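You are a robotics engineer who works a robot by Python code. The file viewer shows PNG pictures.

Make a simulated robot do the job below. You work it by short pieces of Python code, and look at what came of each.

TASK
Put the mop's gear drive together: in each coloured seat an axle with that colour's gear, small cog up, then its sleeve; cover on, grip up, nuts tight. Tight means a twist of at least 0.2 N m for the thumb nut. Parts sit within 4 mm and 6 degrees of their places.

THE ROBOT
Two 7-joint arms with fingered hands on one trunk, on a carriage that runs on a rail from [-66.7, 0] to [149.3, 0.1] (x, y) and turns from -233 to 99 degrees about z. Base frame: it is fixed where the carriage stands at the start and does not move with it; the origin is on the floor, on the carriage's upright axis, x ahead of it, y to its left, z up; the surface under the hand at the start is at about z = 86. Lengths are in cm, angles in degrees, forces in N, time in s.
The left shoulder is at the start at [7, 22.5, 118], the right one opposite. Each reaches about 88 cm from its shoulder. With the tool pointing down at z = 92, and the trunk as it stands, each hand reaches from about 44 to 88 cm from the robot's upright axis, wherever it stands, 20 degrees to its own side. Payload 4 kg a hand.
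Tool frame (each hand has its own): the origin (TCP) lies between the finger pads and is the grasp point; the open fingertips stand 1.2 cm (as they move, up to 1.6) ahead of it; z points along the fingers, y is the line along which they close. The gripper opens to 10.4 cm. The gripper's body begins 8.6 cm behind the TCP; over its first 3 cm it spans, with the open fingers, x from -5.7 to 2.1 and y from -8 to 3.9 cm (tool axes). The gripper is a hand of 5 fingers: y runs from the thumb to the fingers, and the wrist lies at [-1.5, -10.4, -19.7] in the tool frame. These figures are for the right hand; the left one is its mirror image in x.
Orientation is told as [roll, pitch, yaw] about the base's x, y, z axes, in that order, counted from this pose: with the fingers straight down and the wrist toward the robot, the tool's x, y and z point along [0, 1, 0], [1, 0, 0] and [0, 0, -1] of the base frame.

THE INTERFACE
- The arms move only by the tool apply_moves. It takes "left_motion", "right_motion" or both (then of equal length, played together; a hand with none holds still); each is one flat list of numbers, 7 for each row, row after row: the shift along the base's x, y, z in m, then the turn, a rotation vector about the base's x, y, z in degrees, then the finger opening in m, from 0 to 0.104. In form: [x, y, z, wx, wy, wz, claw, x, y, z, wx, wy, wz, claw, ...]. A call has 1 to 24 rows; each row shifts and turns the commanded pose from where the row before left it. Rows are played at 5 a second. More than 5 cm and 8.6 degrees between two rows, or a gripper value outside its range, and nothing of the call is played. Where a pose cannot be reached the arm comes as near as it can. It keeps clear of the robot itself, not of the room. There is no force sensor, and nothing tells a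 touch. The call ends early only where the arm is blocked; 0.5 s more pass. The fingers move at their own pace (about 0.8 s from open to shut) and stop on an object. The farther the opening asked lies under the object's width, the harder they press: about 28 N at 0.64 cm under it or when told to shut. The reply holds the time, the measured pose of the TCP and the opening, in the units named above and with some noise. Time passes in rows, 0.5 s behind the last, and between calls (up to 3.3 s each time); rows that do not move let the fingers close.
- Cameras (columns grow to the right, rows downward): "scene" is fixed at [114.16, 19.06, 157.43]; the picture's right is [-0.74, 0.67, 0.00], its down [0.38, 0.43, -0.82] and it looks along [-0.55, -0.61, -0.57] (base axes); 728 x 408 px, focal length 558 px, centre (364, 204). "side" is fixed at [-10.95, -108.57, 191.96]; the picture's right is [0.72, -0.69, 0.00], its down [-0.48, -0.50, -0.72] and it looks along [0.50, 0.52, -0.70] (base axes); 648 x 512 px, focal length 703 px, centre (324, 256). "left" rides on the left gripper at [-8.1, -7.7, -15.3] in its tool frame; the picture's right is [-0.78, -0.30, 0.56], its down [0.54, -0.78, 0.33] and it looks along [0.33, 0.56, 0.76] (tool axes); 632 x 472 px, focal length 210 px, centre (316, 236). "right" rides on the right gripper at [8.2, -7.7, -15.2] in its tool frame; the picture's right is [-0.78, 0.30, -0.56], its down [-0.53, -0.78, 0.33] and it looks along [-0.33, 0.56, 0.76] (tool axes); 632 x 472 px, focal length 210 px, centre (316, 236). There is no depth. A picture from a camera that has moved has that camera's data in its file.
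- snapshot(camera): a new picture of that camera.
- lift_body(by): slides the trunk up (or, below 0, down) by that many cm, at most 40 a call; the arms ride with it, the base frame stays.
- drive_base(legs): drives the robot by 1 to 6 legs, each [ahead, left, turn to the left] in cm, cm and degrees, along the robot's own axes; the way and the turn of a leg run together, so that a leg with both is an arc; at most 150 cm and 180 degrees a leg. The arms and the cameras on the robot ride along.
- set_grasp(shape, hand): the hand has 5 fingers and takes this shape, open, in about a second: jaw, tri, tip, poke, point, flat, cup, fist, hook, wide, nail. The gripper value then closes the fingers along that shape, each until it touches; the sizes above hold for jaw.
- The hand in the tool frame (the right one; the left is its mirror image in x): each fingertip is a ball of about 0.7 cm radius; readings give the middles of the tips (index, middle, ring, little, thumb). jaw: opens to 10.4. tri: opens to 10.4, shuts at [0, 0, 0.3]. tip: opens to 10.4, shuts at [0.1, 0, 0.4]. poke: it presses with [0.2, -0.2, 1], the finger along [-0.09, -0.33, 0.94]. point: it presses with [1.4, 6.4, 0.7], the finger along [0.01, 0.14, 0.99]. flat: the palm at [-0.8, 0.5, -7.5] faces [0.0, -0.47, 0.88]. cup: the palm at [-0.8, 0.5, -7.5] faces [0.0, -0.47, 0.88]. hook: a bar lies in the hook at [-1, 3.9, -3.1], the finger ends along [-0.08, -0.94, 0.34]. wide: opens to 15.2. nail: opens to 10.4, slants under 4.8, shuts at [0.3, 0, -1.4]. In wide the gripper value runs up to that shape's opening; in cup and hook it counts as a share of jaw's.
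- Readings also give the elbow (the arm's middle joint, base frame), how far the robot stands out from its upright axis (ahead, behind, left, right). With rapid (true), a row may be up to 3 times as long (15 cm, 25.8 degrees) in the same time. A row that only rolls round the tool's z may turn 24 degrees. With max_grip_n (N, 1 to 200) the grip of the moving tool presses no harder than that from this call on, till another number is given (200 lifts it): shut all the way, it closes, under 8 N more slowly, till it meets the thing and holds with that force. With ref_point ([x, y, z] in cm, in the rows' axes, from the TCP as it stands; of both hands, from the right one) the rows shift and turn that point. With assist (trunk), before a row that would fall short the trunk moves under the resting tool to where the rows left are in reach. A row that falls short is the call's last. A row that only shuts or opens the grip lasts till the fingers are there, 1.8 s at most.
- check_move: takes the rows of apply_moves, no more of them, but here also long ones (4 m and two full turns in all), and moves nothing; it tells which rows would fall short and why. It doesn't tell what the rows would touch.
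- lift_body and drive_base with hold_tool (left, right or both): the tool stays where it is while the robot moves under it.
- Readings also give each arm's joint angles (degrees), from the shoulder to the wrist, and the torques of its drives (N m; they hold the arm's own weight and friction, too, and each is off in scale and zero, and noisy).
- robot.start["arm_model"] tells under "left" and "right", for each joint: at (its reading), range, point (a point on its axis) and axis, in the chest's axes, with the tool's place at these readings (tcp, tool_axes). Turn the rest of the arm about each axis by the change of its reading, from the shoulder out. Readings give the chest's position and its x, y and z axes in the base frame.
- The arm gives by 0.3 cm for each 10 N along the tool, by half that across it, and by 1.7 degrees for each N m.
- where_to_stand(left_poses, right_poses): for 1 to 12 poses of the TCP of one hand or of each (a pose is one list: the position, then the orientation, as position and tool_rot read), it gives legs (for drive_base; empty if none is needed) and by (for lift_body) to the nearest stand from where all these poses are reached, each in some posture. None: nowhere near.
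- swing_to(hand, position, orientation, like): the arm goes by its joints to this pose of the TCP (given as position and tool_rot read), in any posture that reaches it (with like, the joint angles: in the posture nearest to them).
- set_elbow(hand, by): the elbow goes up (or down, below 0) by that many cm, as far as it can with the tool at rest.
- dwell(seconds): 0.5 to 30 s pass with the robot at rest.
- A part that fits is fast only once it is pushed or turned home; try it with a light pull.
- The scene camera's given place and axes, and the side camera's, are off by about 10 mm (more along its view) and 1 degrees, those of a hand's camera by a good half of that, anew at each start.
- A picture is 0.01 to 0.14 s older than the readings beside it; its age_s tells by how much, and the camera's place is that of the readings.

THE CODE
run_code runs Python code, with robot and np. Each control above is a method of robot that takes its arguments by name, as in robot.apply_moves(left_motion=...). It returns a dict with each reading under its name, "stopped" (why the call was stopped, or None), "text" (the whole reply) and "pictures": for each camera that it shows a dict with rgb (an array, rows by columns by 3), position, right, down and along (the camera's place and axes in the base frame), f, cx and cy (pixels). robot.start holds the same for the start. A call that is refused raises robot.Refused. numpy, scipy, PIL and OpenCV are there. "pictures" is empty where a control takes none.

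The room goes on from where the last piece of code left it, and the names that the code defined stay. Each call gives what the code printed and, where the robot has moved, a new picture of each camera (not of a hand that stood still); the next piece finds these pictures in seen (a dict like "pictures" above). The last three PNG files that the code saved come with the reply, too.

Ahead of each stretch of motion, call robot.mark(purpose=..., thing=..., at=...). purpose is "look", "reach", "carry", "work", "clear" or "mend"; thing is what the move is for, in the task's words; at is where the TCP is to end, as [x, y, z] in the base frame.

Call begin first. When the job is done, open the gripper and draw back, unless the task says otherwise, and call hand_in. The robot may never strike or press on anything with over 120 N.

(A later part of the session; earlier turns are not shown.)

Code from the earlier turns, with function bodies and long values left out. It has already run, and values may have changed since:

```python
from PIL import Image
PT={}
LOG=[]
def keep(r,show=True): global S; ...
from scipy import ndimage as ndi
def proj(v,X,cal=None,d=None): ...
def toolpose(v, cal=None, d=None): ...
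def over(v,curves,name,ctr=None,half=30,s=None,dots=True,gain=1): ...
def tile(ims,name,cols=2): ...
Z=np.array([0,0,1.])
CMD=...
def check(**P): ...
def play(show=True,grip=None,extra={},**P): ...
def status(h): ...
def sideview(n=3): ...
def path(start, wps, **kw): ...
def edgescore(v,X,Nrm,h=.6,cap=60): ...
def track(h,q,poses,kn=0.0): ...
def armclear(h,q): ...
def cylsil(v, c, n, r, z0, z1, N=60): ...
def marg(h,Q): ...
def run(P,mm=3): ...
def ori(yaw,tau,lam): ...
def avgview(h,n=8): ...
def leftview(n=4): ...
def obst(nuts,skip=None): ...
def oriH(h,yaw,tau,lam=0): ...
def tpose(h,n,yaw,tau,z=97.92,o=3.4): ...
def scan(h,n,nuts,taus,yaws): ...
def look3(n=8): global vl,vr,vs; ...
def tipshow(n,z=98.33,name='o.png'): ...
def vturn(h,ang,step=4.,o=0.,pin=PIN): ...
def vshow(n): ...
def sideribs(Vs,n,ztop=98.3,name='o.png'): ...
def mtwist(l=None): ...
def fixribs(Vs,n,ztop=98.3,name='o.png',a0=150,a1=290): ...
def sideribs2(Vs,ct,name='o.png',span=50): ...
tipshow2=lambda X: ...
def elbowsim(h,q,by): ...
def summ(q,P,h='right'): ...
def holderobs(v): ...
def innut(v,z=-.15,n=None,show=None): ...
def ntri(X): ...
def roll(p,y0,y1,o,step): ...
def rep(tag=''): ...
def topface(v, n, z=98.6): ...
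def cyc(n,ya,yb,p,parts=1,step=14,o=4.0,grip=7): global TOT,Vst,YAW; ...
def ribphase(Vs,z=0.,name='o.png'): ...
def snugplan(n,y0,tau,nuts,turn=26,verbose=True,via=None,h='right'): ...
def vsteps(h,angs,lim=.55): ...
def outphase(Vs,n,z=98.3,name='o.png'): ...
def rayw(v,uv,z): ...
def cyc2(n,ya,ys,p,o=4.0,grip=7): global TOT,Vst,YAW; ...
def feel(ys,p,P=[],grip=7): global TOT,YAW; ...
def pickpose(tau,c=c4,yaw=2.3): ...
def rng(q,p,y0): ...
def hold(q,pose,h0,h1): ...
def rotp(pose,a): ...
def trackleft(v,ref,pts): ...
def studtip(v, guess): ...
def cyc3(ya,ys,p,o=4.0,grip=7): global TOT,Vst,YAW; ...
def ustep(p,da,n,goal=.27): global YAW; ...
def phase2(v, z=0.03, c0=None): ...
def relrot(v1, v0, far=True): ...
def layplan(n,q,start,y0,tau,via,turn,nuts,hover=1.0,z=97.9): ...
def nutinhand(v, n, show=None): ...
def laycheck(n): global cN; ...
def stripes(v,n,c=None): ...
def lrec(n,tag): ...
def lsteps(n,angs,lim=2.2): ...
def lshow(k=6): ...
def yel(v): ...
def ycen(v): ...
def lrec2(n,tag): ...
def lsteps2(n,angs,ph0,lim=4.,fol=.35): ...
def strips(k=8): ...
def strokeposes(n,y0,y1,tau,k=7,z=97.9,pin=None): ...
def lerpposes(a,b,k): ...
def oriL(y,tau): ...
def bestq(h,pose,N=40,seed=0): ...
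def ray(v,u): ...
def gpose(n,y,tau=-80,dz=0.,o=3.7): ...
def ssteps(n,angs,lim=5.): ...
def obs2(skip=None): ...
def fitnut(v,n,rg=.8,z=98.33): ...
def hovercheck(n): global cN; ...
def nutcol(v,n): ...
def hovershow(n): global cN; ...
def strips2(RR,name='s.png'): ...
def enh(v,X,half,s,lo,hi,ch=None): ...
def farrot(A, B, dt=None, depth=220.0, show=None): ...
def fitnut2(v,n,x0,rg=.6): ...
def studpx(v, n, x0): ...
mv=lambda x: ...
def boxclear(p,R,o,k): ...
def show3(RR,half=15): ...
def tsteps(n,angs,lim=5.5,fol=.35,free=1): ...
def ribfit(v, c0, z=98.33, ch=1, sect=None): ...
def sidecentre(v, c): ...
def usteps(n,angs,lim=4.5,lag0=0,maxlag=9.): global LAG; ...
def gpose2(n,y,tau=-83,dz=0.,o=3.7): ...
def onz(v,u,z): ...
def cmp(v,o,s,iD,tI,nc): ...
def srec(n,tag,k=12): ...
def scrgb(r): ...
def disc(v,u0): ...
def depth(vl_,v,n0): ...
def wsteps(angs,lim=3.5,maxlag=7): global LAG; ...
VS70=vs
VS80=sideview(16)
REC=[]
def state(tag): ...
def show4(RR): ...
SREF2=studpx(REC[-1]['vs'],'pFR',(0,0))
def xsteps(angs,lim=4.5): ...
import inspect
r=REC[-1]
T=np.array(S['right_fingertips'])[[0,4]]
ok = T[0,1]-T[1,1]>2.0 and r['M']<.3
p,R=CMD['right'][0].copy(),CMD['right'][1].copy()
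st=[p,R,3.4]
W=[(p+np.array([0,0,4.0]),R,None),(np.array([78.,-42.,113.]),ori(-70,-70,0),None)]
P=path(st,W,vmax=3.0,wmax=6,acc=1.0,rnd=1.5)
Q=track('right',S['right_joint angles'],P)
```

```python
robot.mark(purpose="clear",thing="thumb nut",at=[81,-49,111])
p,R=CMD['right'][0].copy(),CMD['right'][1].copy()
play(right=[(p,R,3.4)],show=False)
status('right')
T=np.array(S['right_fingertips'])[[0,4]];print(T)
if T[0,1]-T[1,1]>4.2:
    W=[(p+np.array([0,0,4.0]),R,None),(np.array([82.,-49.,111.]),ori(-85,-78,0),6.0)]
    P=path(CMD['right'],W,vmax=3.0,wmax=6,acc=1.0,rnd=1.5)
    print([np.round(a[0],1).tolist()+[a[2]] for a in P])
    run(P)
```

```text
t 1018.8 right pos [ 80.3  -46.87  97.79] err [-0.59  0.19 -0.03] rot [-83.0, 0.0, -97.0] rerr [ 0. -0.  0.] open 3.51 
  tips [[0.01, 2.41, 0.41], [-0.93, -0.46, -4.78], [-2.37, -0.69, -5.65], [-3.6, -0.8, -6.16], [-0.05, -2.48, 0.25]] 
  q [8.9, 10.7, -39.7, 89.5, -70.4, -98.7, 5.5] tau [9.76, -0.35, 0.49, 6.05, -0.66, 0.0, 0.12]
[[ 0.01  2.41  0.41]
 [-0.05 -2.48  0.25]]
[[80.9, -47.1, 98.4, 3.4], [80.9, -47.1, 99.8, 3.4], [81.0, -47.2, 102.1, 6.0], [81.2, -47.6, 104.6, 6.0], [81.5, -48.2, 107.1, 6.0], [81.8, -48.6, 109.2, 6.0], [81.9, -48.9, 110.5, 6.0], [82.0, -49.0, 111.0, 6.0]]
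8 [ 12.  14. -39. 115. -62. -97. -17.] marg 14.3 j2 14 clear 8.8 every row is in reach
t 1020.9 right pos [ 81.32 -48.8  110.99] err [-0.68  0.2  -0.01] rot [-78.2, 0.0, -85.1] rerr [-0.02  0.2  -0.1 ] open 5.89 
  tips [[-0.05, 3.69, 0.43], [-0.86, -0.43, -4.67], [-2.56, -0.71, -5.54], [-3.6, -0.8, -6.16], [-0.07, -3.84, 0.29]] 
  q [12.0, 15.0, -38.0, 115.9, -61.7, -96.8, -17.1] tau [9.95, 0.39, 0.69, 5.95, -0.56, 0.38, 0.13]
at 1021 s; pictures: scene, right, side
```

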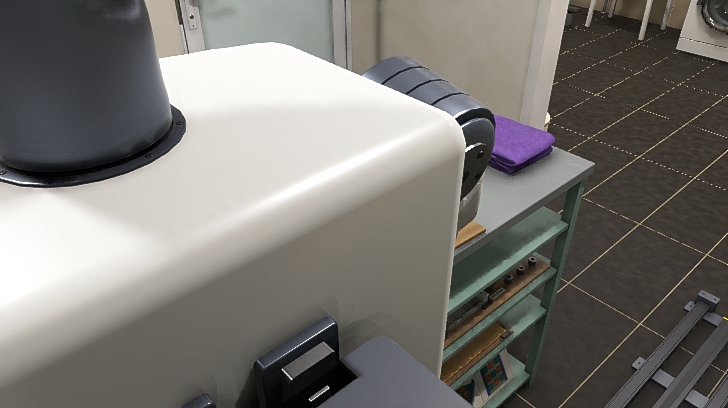

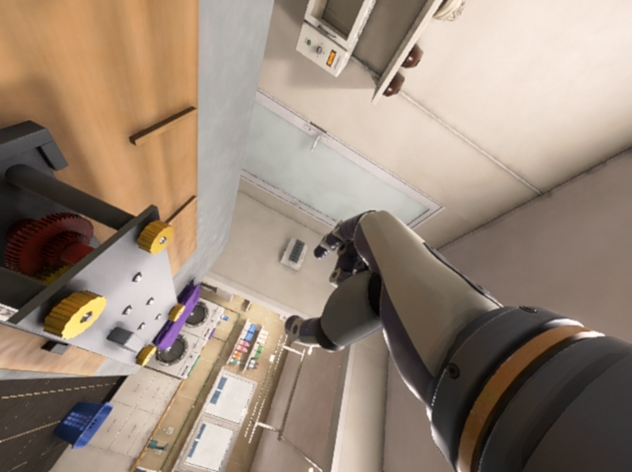

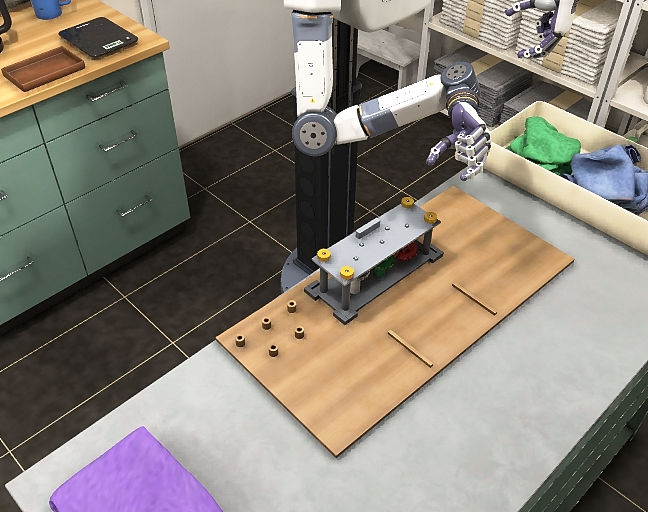

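```python
VSF=sideview(24)
outphase([VS80,VSF],'pFL',name='p.png')
print('drive moved',studpx(VSF,'pFR',(0,0))-SREF2)
a=np.clip(VSF['rgb'],0,255).astype(np.uint8)
s0=robot.start['pictures']['side']['rgb']
im=Image.new('RGB',(1296,512+600))
im.paste(Image.fromarray(np.asarray(s0).astype(np.uint8)),(0,0));im.paste(Image.fromarray(a),(648,0))
im.paste(Image.fromarray(a[185:335,295:455]).resize((640,600),Image.LANCZOS),(0,512))
rr=np.mean([robot.snapshot(camera='right')['pictures']['right']['rgb'].astype(float) for _ in range(6)],0)
im.paste(Image.fromarray(np.clip(255*(rr[120:390,0:290]/255)**.75,0,255).astype(np.uint8)).resize((644,600),Image.LANCZOS),(650,512))
im.save('f.png')
```

```text
[ 80.53 -46.91  98.3 ]
['-0.6(1.4)', '-7.4(1.5)', '-4.3(4.8)', '5.0(1.1)']
['-0.0(1.1)', '5.2(0.4)', '7.9(3.6)', '-2.0(2.1)']
drive moved [ 0.07 -0.09]
at 1021 s; pictures: p.png, f.png
```

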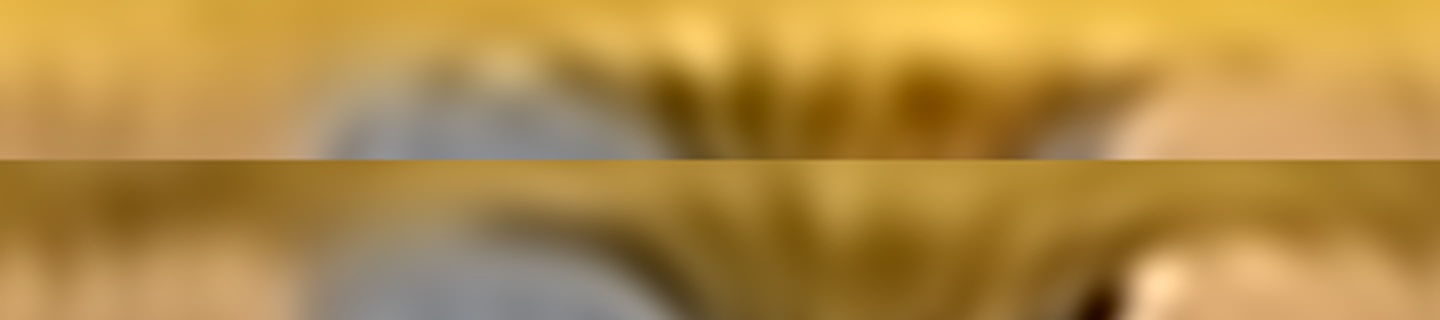

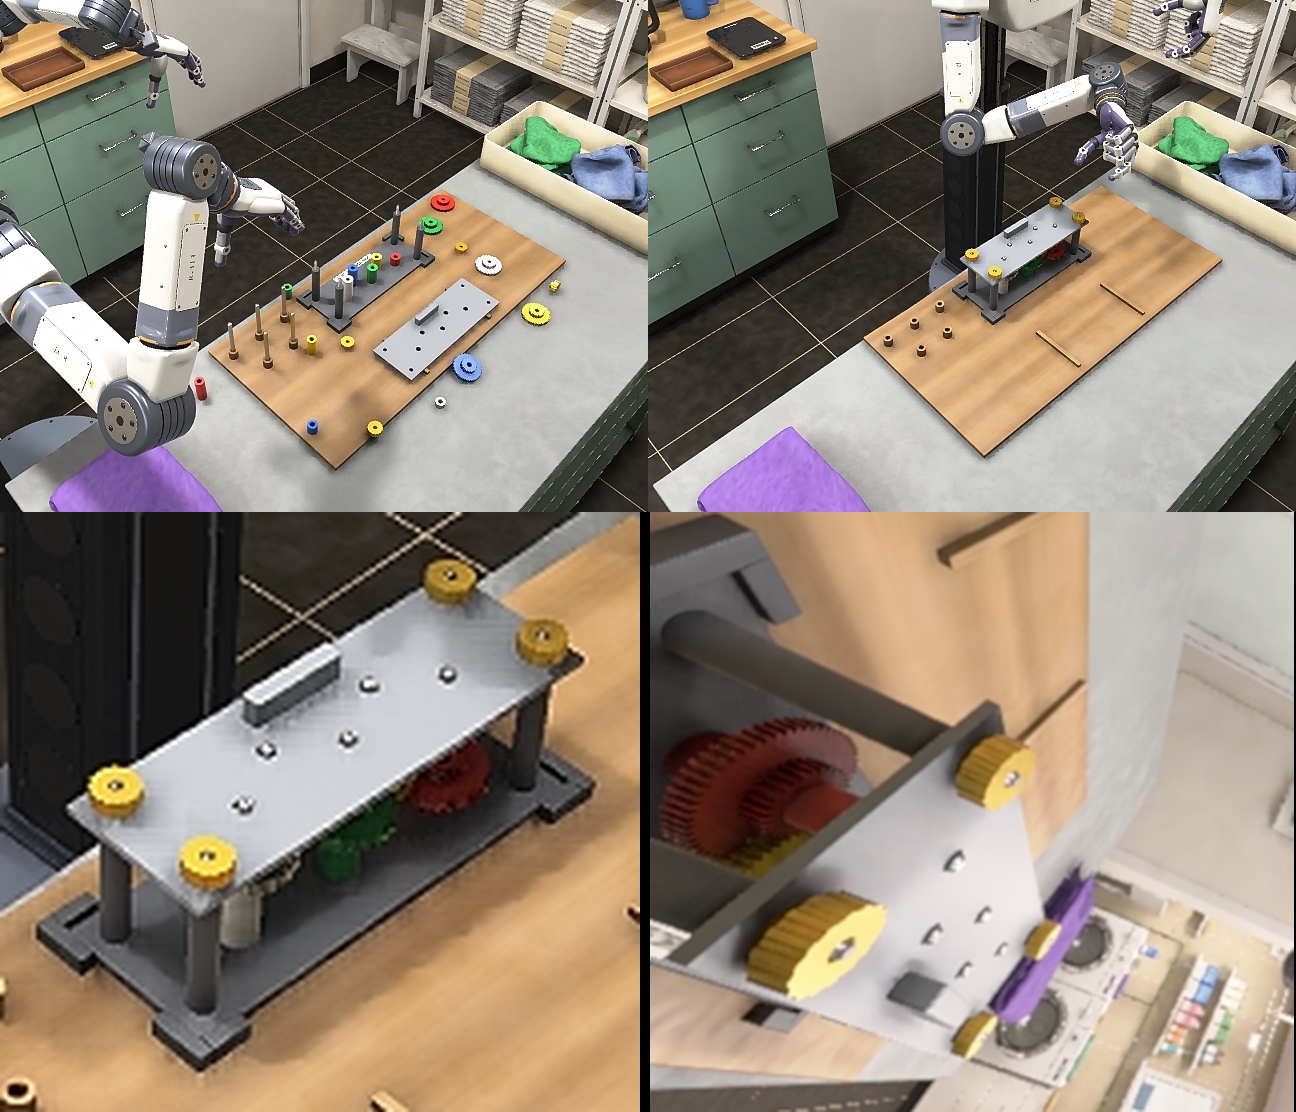

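```python
for i,r in enumerate(REC[-14:]):
    print(i-14,{k:(np.round(v,2).tolist() if isinstance(v,(np.ndarray,float,int)) and np.size(v)<5 else (v if isinstance(v,str) else type(v).__name__)) for k,v in r.items()})
```

```text
-14 {'v': 'dict', 'ph': 7.41, 'I': 'ndarray', 'f': [0.45, 0.38, -0.23], 'vl': 'dict', 'vs': 'dict', 'yaw': -81.0, 'top': [-0.46, -0.13, -0.26], 'M': -0.1, 'mv': [-0.0, -0.0]}
-13 {'v': 'dict', 'ph': 2.05, 'I': 'ndarray', 'f': [0.36, -0.59, 0.28], 'vl': 'dict', 'vs': 'dict', 'yaw': -81.0, 'top': [-0.46, -0.1, 0.09], 'M': 0.14, 'mv': [-0.01, -0.0]}
-12 {'v': 'dict', 'ph': 4.94, 'I': 'ndarray', 'f': [0.43, 0.2, -0.14], 'vl': 'dict', 'vs': 'dict', 'yaw': -81.0, 'top': [-0.49, 0.01, -0.03], 'M': -0.05, 'mv': [0.0, 0.0]}
-11 {'v': 'dict', 'ph': 3.02, 'I': 'ndarray', 'f': [0.66, 1.32, -0.73], 'vl': 'dict', 'vs': 'dict', 'yaw': -81.0, 'top': [-0.44, -0.05, -0.21], 'M': -0.34, 'mv': [-0.0, -0.02]}
-10 {'v': 'dict', 'ph': 20.36, 'I': 'ndarray', 'f': [1.0, 1.88, -1.05], 'vl': 'dict', 'vs': 'dict', 'yaw': -81.0, 'top': [-0.43, -0.03, -0.35], 'M': -0.49, 'mv': [0.02, -0.02]}
-9 {'v': 'dict', 'ph': 1.54, 'I': 'ndarray', 'f': [1.11, 1.4, -0.81], 'vl': 'dict', 'vs': 'dict', 'yaw': -85.0, 'top': [-0.47, -0.02, -0.24], 'M': -0.37, 'mv': [0.01, 0.0]}
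-8 {'v': 'dict', 'ph': 2.76, 'I': 'ndarray', 'f': [1.29, 1.32, -0.78], 'vl': 'dict', 'vs': 'dict', 'yaw': -89.0, 'top': [-0.37, -0.12, -0.38], 'M': -0.36, 'mv': [0.02, 0.0]}
-7 {'v': 'dict', 'ph': 3.49, 'I': 'ndarray', 'f': [1.1, 1.1, -0.65], 'vl': 'dict', 'vs': 'dict', 'yaw': -93.0, 'top': [-0.37, -0.08, -0.41], 'M': -0.3, 'mv': [0.04, 0.0]}
-6 {'v': 'dict', 'ph': 3.31, 'I': 'ndarray', 'f': [1.57, 1.8, -1.05], 'vl': 'dict', 'vs': 'dict', 'yaw': -93.0, 'top': [-0.37, -0.05, -0.44], 'M': -0.48, 'mv': [0.04, 0.0]}
-5 {'v': 'dict', 'ph': 19.47, 'I': 'ndarray', 'f': [1.75, 4.81, -2.63], 'vl': 'dict', 'vs': 'dict', 'yaw': -97.0, 'top': [-0.13, 0.03, -1.09], 'M': -1.25, 'mv': [0.28, 0.02]}
at 1021 s; pictures: none, as the robot has not moved
```

```python
VRF=avgview('right',16);VRF['tp'],VRF['tR']=toolpose(VRF);VLF=leftview(16)
X1=np.array([*PT['pFL'][:2],98.0])
def big(v,X,h,lo=0,hi=255,g=1.):
    u=proj(v,X[None])[0];a=v['rgb'].astype(float);x,y=int(round(u[0])),int(round(u[1]))
    c=a[max(y-h,0):y+h,max(x-h,0):x+h];c=np.clip((c-lo)/(hi-lo),0,1)**g*255
    return Image.fromarray(c.astype(np.uint8)).resize((400,400),Image.LANCZOS)
tile([big(VS80,X1,10),big(REC[-2]['vs'],X1,10),big(REC[-1]['vs'],X1,10),big(VSF,X1,10,0,200),
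      big(REC[0]['v'],X1,20,0,140),big(REC[-2]['v'],X1,20,0,140),big(REC[-1]['v'],X1,20,0,140),big(VRF,X1,24,0,220)],'o.png',cols=4)
```

```text
at 1021 s; pictures: o.png
```

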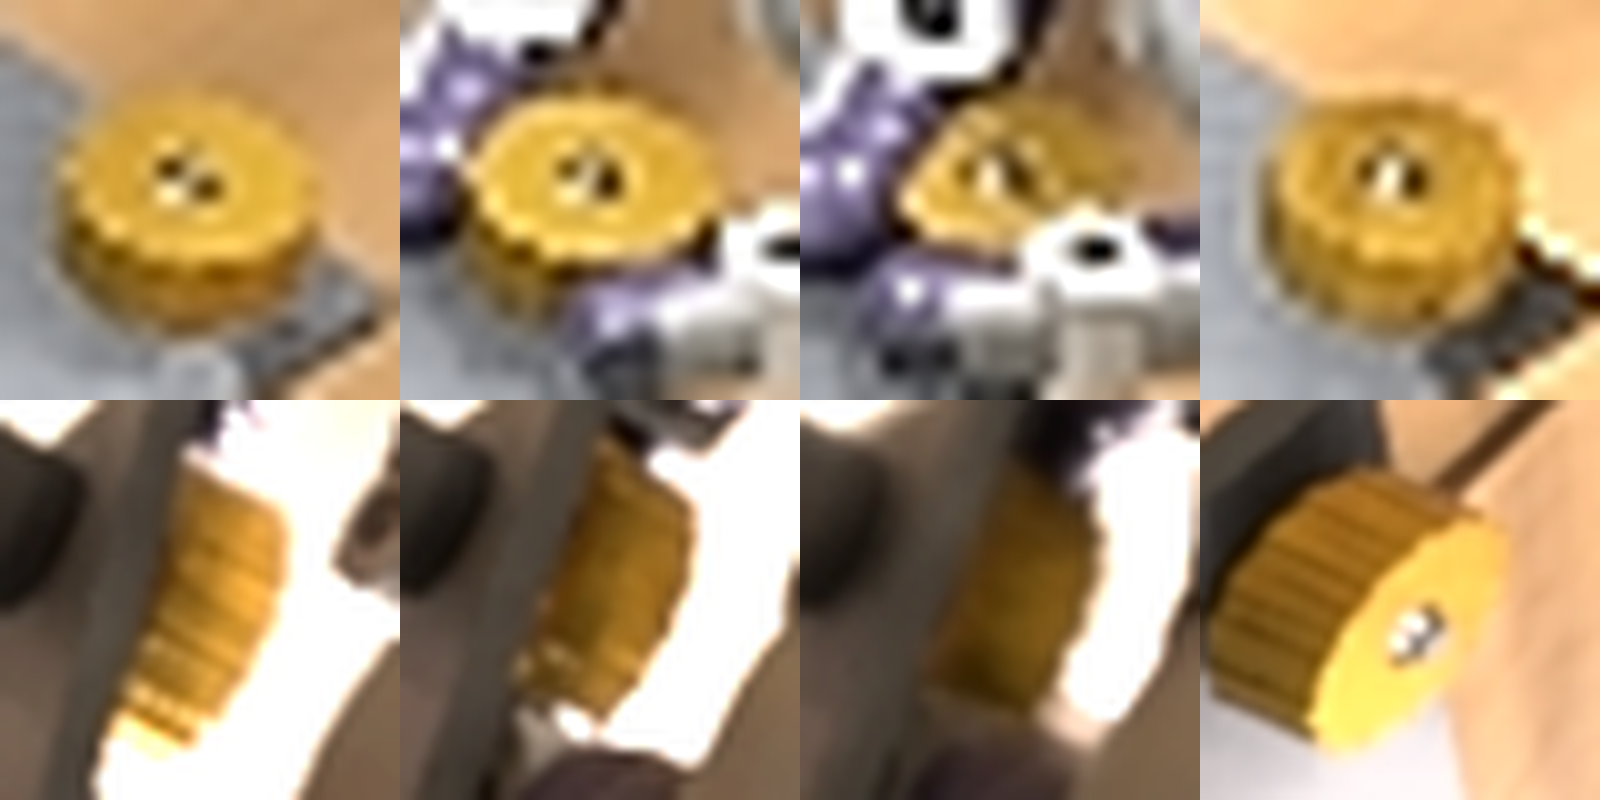

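```python
def fitc(v,n,rg=.6):
    best=None;c0=np.array([PT[n][0],PT[n][1],98.33])
    for st_,r_ in ((.08,rg),(.02,.08)):
        base=c0.copy() if best is None else best[1].copy()
        for dx in np.arange(-r_,r_+.001,st_):
            for dy in np.arange(-r_,r_+.001,st_):
                c=base+[dx,dy,0];X,U,near=cylsil(v,c,Z,1.25,0,0,N=64);s=edgescore(v,X,U,h=.7,cap=200).mean()
                if best is None or s>best[0]: best=(s,c)
    return best[1]
for nm,v in (('before',VS80),('after',VSF)):
    c=fitc(v,'pFL',.3);print(nm,c.round(2),'stripes',np.round(stripes(v,'pFL',c)[:2],3))
c=fitc(VRF,'pFL',.9);ph,am,I,_=stripes(VRF,'pFL',c);print('hand after',c.round(2),round(ph,1),round(am,3))
I1=I
out=[I1]
for r in REC[:3]:
    c=nutcol(r['v'],'pFL');ph,am,I,_=stripes(r['v'],'pFL',c);print('hand before',c.round(2),round(ph,1),round(am,3));out.append(I)
strips2([dict(I=I) for I in out])
over_=big(VRF,X1,24,0,220)
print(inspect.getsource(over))
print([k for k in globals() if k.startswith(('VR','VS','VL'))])
```

```text
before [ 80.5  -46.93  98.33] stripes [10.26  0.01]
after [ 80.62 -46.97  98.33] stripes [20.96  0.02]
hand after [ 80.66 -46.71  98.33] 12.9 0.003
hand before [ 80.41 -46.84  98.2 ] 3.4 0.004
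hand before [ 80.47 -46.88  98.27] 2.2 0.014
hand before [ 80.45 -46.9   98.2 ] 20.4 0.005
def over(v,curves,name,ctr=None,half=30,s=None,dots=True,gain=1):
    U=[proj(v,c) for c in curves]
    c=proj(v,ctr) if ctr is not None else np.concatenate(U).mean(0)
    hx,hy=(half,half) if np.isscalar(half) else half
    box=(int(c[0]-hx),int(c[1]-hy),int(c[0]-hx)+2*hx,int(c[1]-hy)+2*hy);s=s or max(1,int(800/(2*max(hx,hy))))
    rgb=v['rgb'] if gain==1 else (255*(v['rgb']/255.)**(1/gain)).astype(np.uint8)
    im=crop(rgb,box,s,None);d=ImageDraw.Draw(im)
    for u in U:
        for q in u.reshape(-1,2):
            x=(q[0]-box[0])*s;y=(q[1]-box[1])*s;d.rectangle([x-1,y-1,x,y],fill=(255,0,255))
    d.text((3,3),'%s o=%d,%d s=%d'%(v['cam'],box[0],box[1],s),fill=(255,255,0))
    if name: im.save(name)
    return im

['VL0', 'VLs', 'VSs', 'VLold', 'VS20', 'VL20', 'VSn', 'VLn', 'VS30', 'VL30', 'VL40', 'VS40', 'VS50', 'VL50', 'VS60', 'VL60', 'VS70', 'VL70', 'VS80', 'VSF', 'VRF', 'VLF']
at 1021 s; pictures: s.png
```

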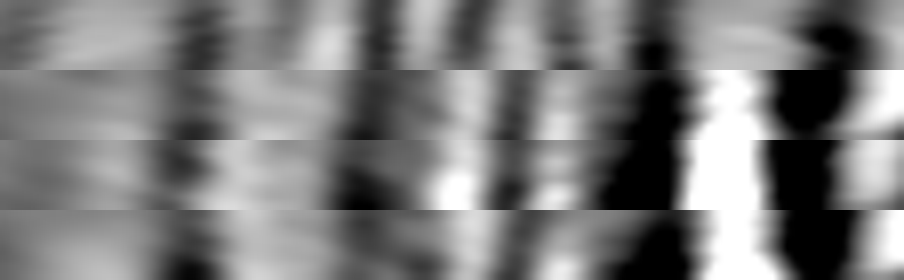

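```python
for n in ('pFL','pNL','pFR','pNR'):
    o=[]
    for nm,v in (('70',VS70),('before',VS80),('after',VSF)):
        c=fitc(v,n,.4);o.append((nm,c[:2].round(2).tolist(),np.round(stripes(v,n,c)[:2],3).tolist()))
    print(n,o)
print(len(LOG))
for i in range(len(LOG)-30,len(LOG)):
    L=LOG[i];print(i,L.get('time'),L.get('right_position'),L.get('right_tool_rot'),L.get('right_opening'),list(L.get('pictures',{}).keys()) if isinstance(L.get('pictures',None),dict) else None)
```

```text
pFL [('70', [80.5, -46.91], [9.031, 0.024]), ('before', [80.5, -46.93], [10.256, 0.012]), ('after', [80.62, -46.97], [20.961, 0.016])]
pNL [('70', [80.77, -40.5], [17.67, 0.008]), ('before', [80.75, -40.48], [17.58, 0.024]), ('after', [80.85, -40.52], [16.648, 0.018])]
pFR [('70', [56.9, -45.9], [2.811, 0.004]), ('before', [56.9, -45.9], [3.374, 0.004]), ('after', [57.0, -46.02], [21.863, 0.008])]
pNR [('70', [57.58, -39.15], [22.421, 0.006]), ('before', [57.18, -39.47], [1.793, 0.021]), ('after', [57.24, -39.59], [17.927, 0.009])]
479
449 None [57.31, -45.83, 97.89] [-82.7, 0.3, 95.7] 1.52 None
450 None [57.33, -45.84, 97.88] [-82.6, 0.2, 91.7] 1.52 None
451 None [57.33, -45.86, 97.89] [-82.5, 0.4, 86.9] 1.51 None
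452 None [57.4, -46.01, 97.92] [-82.7, 0.6, 81.8] 1.51 None
453 None [57.39, -46.04, 97.93] [-82.9, 0.3, 76.7] 1.51 None
454 None [57.4, -46.05, 97.91] [-82.7, 0.1, 71.8] 1.48 None
455 None [57.33, -45.89, 97.93] [-82.7, 0.1, 99.6] 3.6 None
456 None [57.27, -46.12, 97.84] [-82.7, 0.1, 99.5] 2.02 None
457 None [57.35, -46.0, 97.96] [-82.7, 0.1, 99.6] 1.59 None
458 None [57.48, -45.91, 97.83] [-82.7, 0.0, 95.8] 1.6 None
459 None [57.53, -45.93, 97.85] [-82.6, 0.1, 90.7] 1.53 None
460 None [57.4, -45.99, 97.96] [-82.7, 0.1, 85.9] 1.52 None
461 None [57.11, -45.99, 97.98] [-82.6, 0.1, 85.7] 3.88 None
462 None [50.05, -46.12, 110.87] [-81.9, 0.4, 79.8] 3.88 None
463 None [29.71, -46.74, 112.41] [-83.1, 0.1, -71.9] 3.88 None
464 None [79.89, -46.74, 112.41] [-83.1, 0.1, -72.0] 3.88 None
465 None [80.21, -46.76, 112.42] [-83.1, 0.1, -72.0] 3.88 None
466 None [80.3, -47.2, 99.89] [-83.3, -0.1, -81.0] 3.88 None
467 None [80.23, -46.85, 97.74] [-83.4, 0.0, -81.0] 3.34 None
468 None [80.49, -47.0, 97.83] [-83.3, 0.0, -81.0] 2.1 None
469 None [80.3, -46.88, 97.87] [-83.3, 0.0, -81.0] 3.02 None
470 None [80.18, -46.88, 97.87] [-83.5, -0.1, -81.3] 1.63 None
471 None [80.09, -47.03, 97.83] [-83.5, -0.1, -81.4] 1.76 None
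472 None [80.11, -47.02, 97.82] [-83.2, 0.1, -85.0] 1.77 None
473 None [80.14, -47.01, 97.82] [-83.2, -0.1, -89.1] 1.72 None
474 None [80.09, -46.98, 97.81] [-83.1, -0.1, -92.8] 1.71 None
475 None [80.1, -46.85, 97.9] [-83.1, -0.1, -92.8] 1.57 None
476 None [79.85, -46.81, 97.81] [-83.2, -0.3, -96.9] 1.48 None
477 None [80.3, -46.87, 97.79] [-83.0, 0.0, -97.0] 3.51 None
478 None [81.32, -48.8, 110.99] [-78.2, 0.0, -85.1] 5.89 None
at 1021 s; pictures: none, as the robot has not moved
```

```python
robot.mark(purpose="mend",thing="thumb nut",at=[80.4,-46.95,97.85])
Rg=ori(-81,-83,0);pg=np.array([81.06,-47.12,97.82])
W=[(pg+[0,-.05,3.0],Rg,3.4),(pg,Rg,None)]
P=path(CMD['right'],W,vmax=2.5,wmax=5,acc=.6,rnd=1.0)
print([np.round(a[0],1).tolist()+[a[2]] for a in P])
N0=len(REC)
if run(P):
    SREF2=studpx(VSF,'pFR',(0,0))
    PT['pFL']=np.array(PT['pFL'],float);PT['pFL'][:2]+=[.1,-.05]
    state('open')
    tile([big(REC[0]['v'],X1,20,0,160),big(REC[2]['v'],X1,20,0,160),big(REC[-1]['v'],X1+[.1,-.05,0],20,0,160),big(REC[0]['vs'],X1,12),big(REC[2]['vs'],X1,12),big(REC[-1]['vs'],X1+[.1,-.05,0],12)],'o.png',cols=3)
```

```text
[[82.0, -48.9, 110.6, 3.4], [81.9, -48.8, 109.8, 3.4], [81.8, -48.5, 108.4, 3.4], [81.6, -48.2, 106.5, 3.4], [81.4, -47.8, 104.3, 3.4], [81.2, -47.4, 102.2, 3.4], [81.1, -47.2, 100.3, 3.4], [81.1, -47.1, 99.0, 3.4], [81.1, -47.1, 98.1, 3.4], [81.1, -47.1, 97.8, 3.4]]
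10 [  4.  19. -44.  99. -69. -88.   5.] marg 18.2 j2 19 clear 8.2 every row is in reach
t 1023.4 right pos [ 80.38 -46.96  97.88] err [-0.68  0.16  0.06] rot [-83.2, -0.1, -81.0] rerr [-0.13  0.18 -0.  ] open 3.29 
  tips [[0.0, 2.44, 0.4], [-0.86, -0.43, -4.67], [-2.56, -0.71, -5.54], [-3.6, -0.8, -6.16], [0.0, -2.5, 0.31]] 
  q [3.6, 19.7, -43.9, 99.6, -68.0, -88.3, 5.8] tau [8.96, 0.94, 1.27, 5.6, -0.57, -0.02, 0.12]
open yaw -81 rib 18.1 (0.01) ab [-0.4   0.22] err [-0.68  0.16  0.06] [[0.0, 2.44, 0.4], [0.0, -2.5, 0.31]] 3.29 side [ 0.6 -0.  -0. ] M -0.01
    nut top [-0.42 -0.05 -0.06] by readings [-0.56  0.1  -0.2 ] drive moved [-0.  0.]
at 1023 s; pictures: scene, right, side, o.png
```

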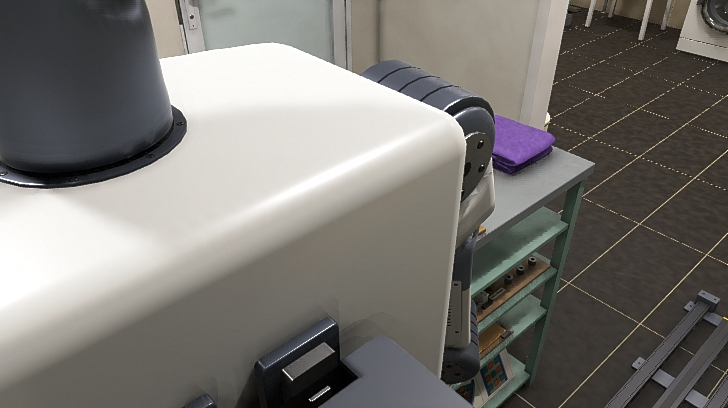

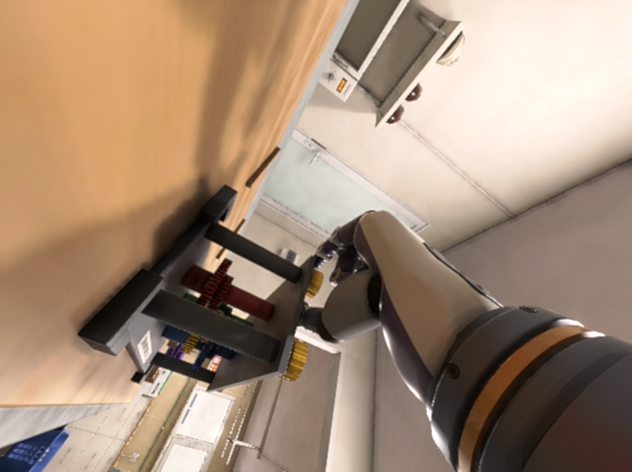

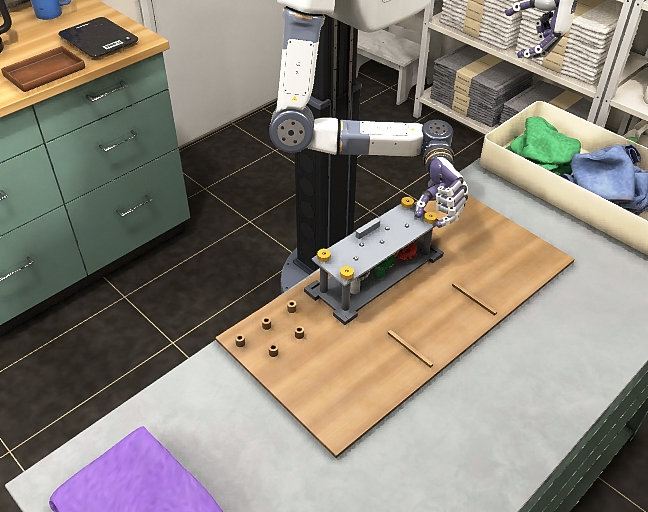

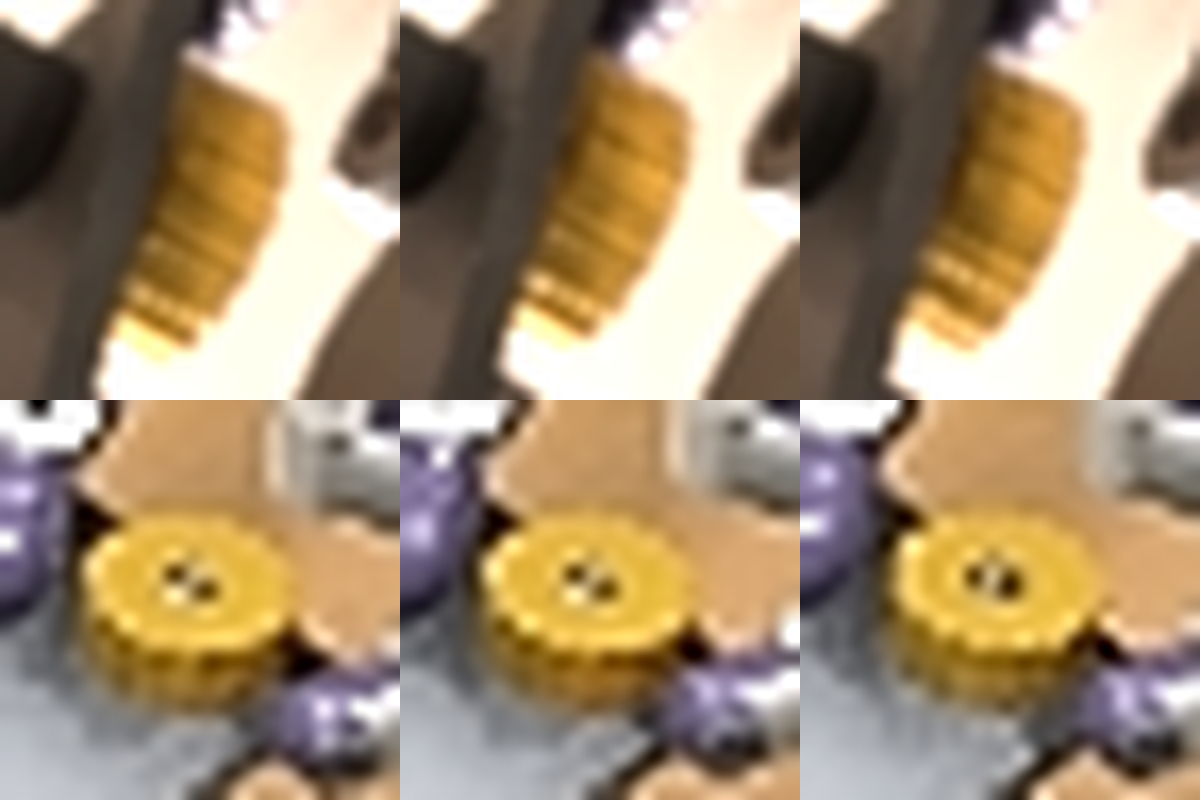

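```python
robot.mark(purpose="work",thing="thumb nut",at=[80.4,-46.95,97.85])
p,R=CMD['right'][0].copy(),CMD['right'][1].copy()
p=p+np.array([-.04,0,0])
play(right=[(p,R,0),(p,R,0)],grip=10,show=False);state('10 N')
r=REC[-1];T=np.array(S['right_fingertips'])[[0,4]]
if r['M']<.08 and T[0,1]-T[1,1]>2.6 and np.abs(T[:,0]).max()<.3:
    play(right=[(p,R,0),(p,R,0)],grip=20,show=False);state('20 N')
show4(REC[N0:])
```

```text
10 N yaw -81 rib 15.4 (0.02) ab [-0.52  0.23] err [-0.65  0.02 -0.12] [[0.01, 1.54, 0.37], [-0.01, -1.73, 0.27]] 1.88 side [ 0.5 -0.4  0.2] M 0.09
    nut top [-0.35 -0.08 -0.22] by readings [-0.6   0.05 -0.41] drive moved [-0.01 -0.  ]
at 1025 s; pictures: scene, right, side, o.png
```

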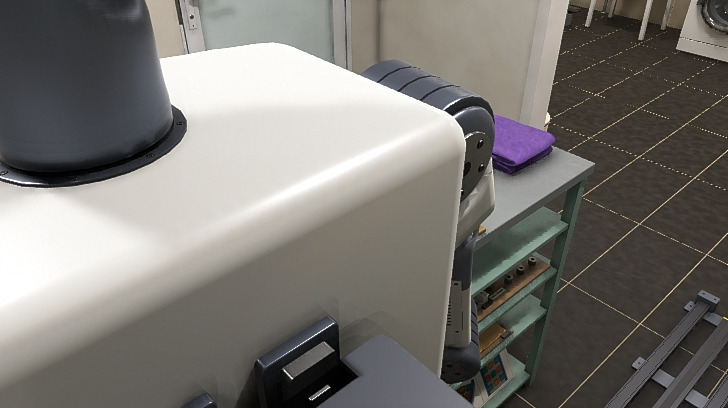

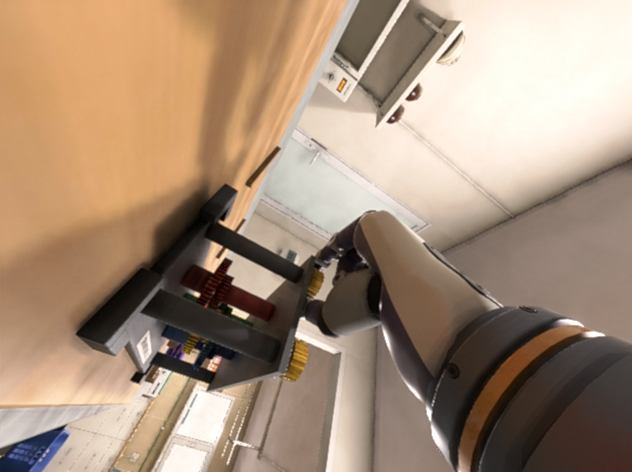

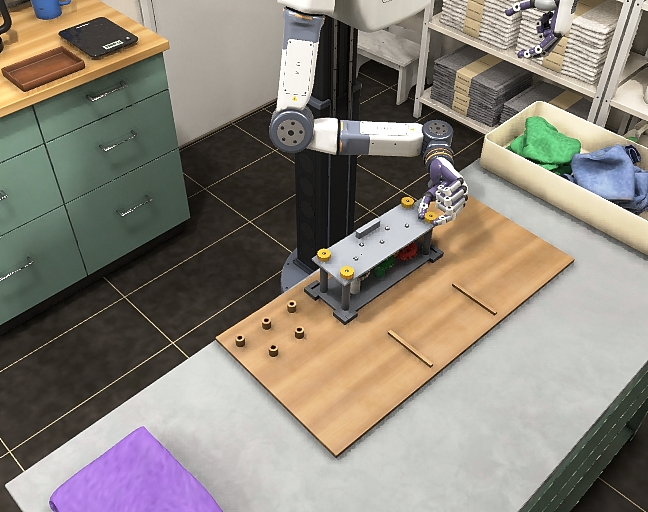

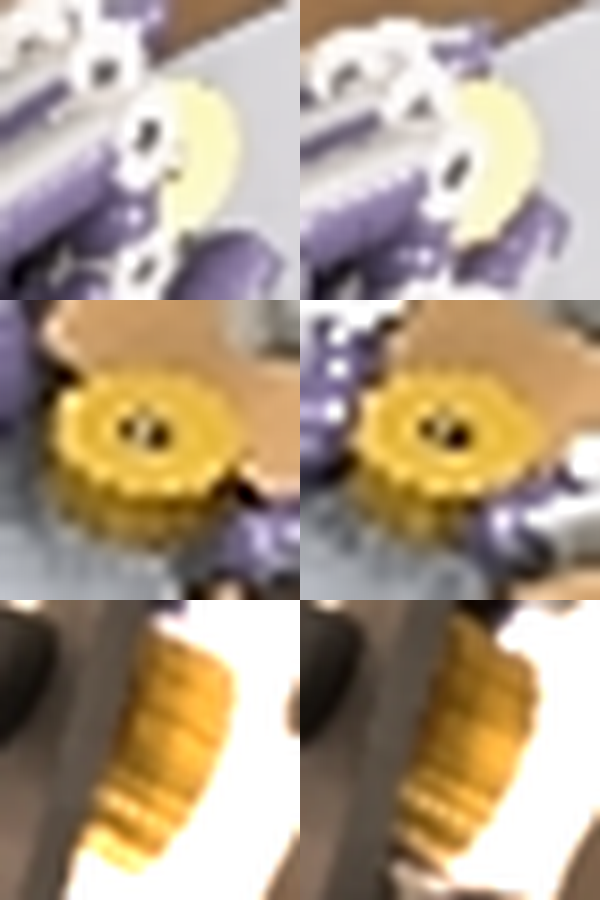

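```python
p,R=CMD['right'][0].copy(),CMD['right'][1].copy()
play(right=[(p,R,0),(p,R,0)],grip=15,show=False);state('15 N')
r=REC[-1];T=np.array(S['right_fingertips'])[[0,4]]
if r['M']<.15 and T[0,1]-T[1,1]>2.6 and np.abs(T[:,0]).max()<.3:
    play(right=[(p,R,0),(p,R,0)],grip=20,show=False);state('20 N')
show4(REC[N0:])
```

```text
15 N yaw -81 rib 13.0 (0.02) ab [-0.57  0.19] err [-0.68  0.05 -0.07] [[0.19, 1.52, 0.4], [0.03, -1.71, 0.36]] 1.78 side [ 1.3  0.2 -0.2] M -0.07
    nut top [-0.3  -0.05 -0.23] by readings [-0.55  0.09 -0.43] drive moved [-0.   -0.01]
20 N yaw -81 rib 1.1 (0.01) ab [-0.84  0.34] err [-1.07  0.26 -0.02] [[0.01, 1.09, 0.25], [-0.04, -1.02, 0.1]] 1.28 side [ 1.6  2.  -1.2] M -0.54
    nut top [-0.25 -0.03 -0.64] by readings [-0.43  0.13 -0.82] drive moved [0.02 0.01]
at 1027 s; pictures: scene, right, side, o.png
```

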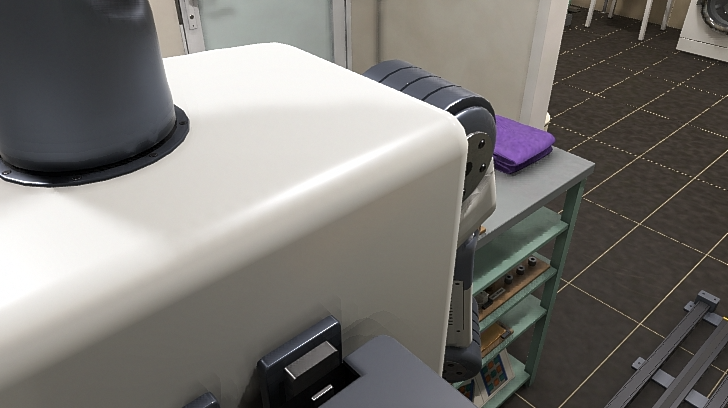

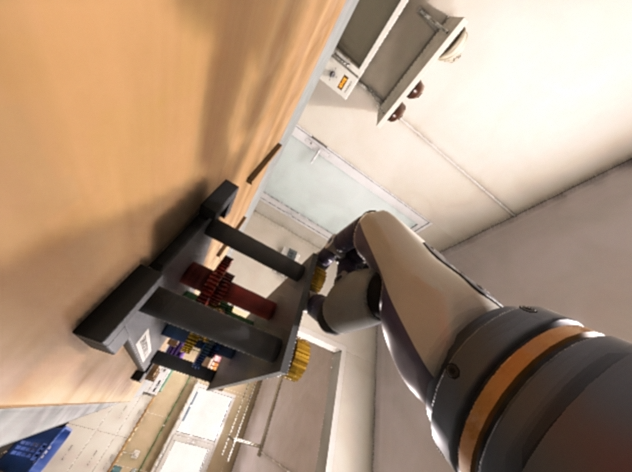

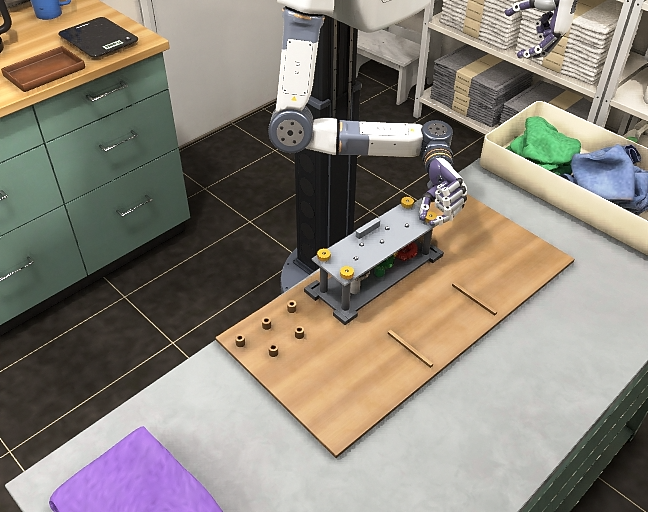

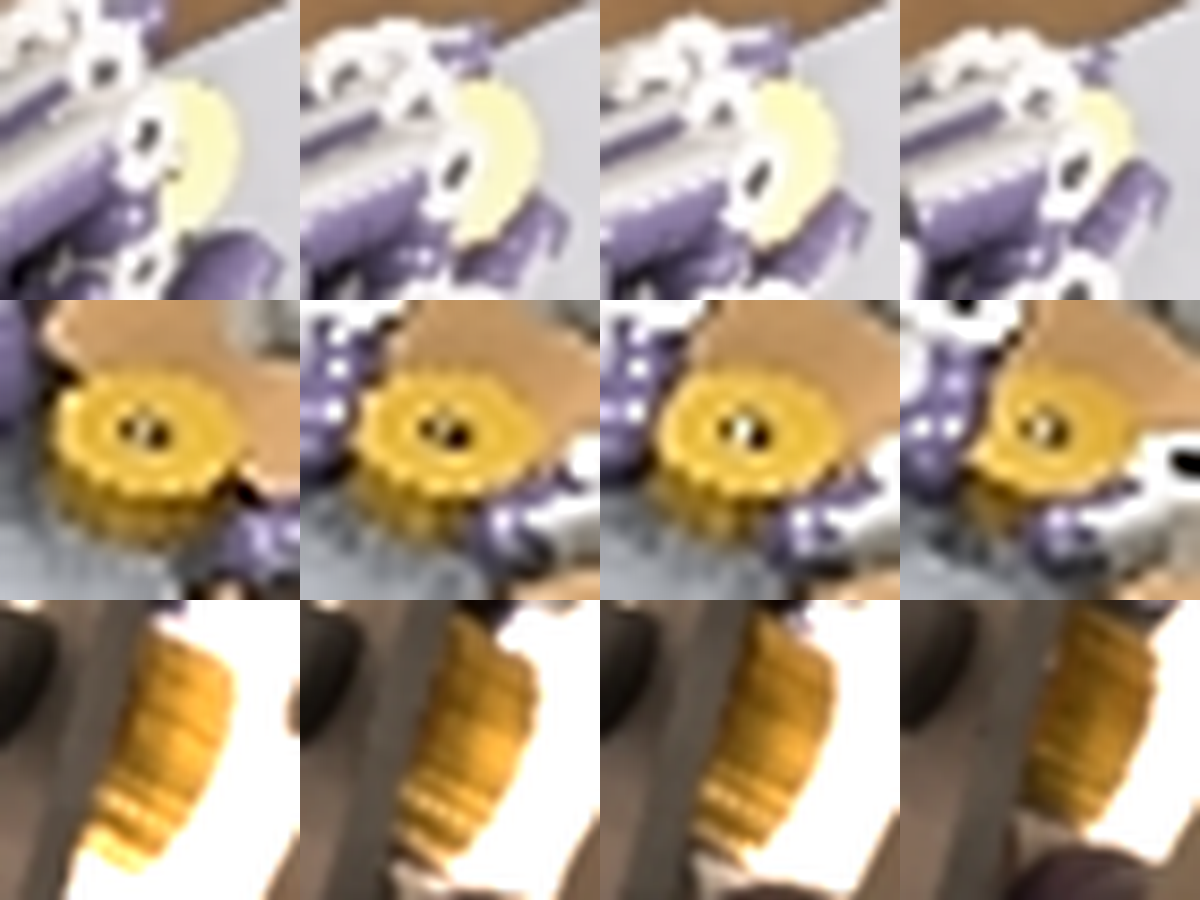

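```python
X2=X1+[.1,-.05,0]
def bigs(v,X,h,lo,hi,g=1.,s=400,ch=None):
    u=proj(v,X[None])[0];a=v['rgb'].astype(float)
    yy,xx=np.meshgrid(np.linspace(-h,h,s)+u[1]-.5,np.linspace(-h,h,s)+u[0]-.5,indexing='ij')
    c=np.stack([ndi.map_coordinates(a[...,k],[yy,xx],order=3) for k in range(3)],-1)
    if ch is not None: c=np.repeat(c[...,ch:ch+1],3,-1)
    return Image.fromarray((np.clip((c-lo)/(hi-lo),0,1)**g*255).astype(np.uint8))
RR=REC[N0:]
tile([bigs(r['vs'],X2,9,20,190,ch=0) for r in RR]+[bigs(r['v'],X2,17,20,130,ch=0) for r in RR],'o.png',cols=len(RR))
outphase([r['vs'] for r in RR],'pFL',name='p.png')
```

```text
[ 80.6  -46.89  98.3 ]
['5.7(0.8)', '7.6(3.2)', '7.6(5.7)', '-3.5(1.4)']
['5.3(1.4)', '7.9(5.3)', '8.6(4.8)', '0.8(1.1)']
['-7.4(0.2)', '7.8(2.4)', '7.2(6.5)', '1.0(1.2)']
['-6.7(1.4)', '-3.9(2.2)', '5.1(2.7)', '-7.8(4.0)']
at 1027 s; pictures: o.png, p.png
```

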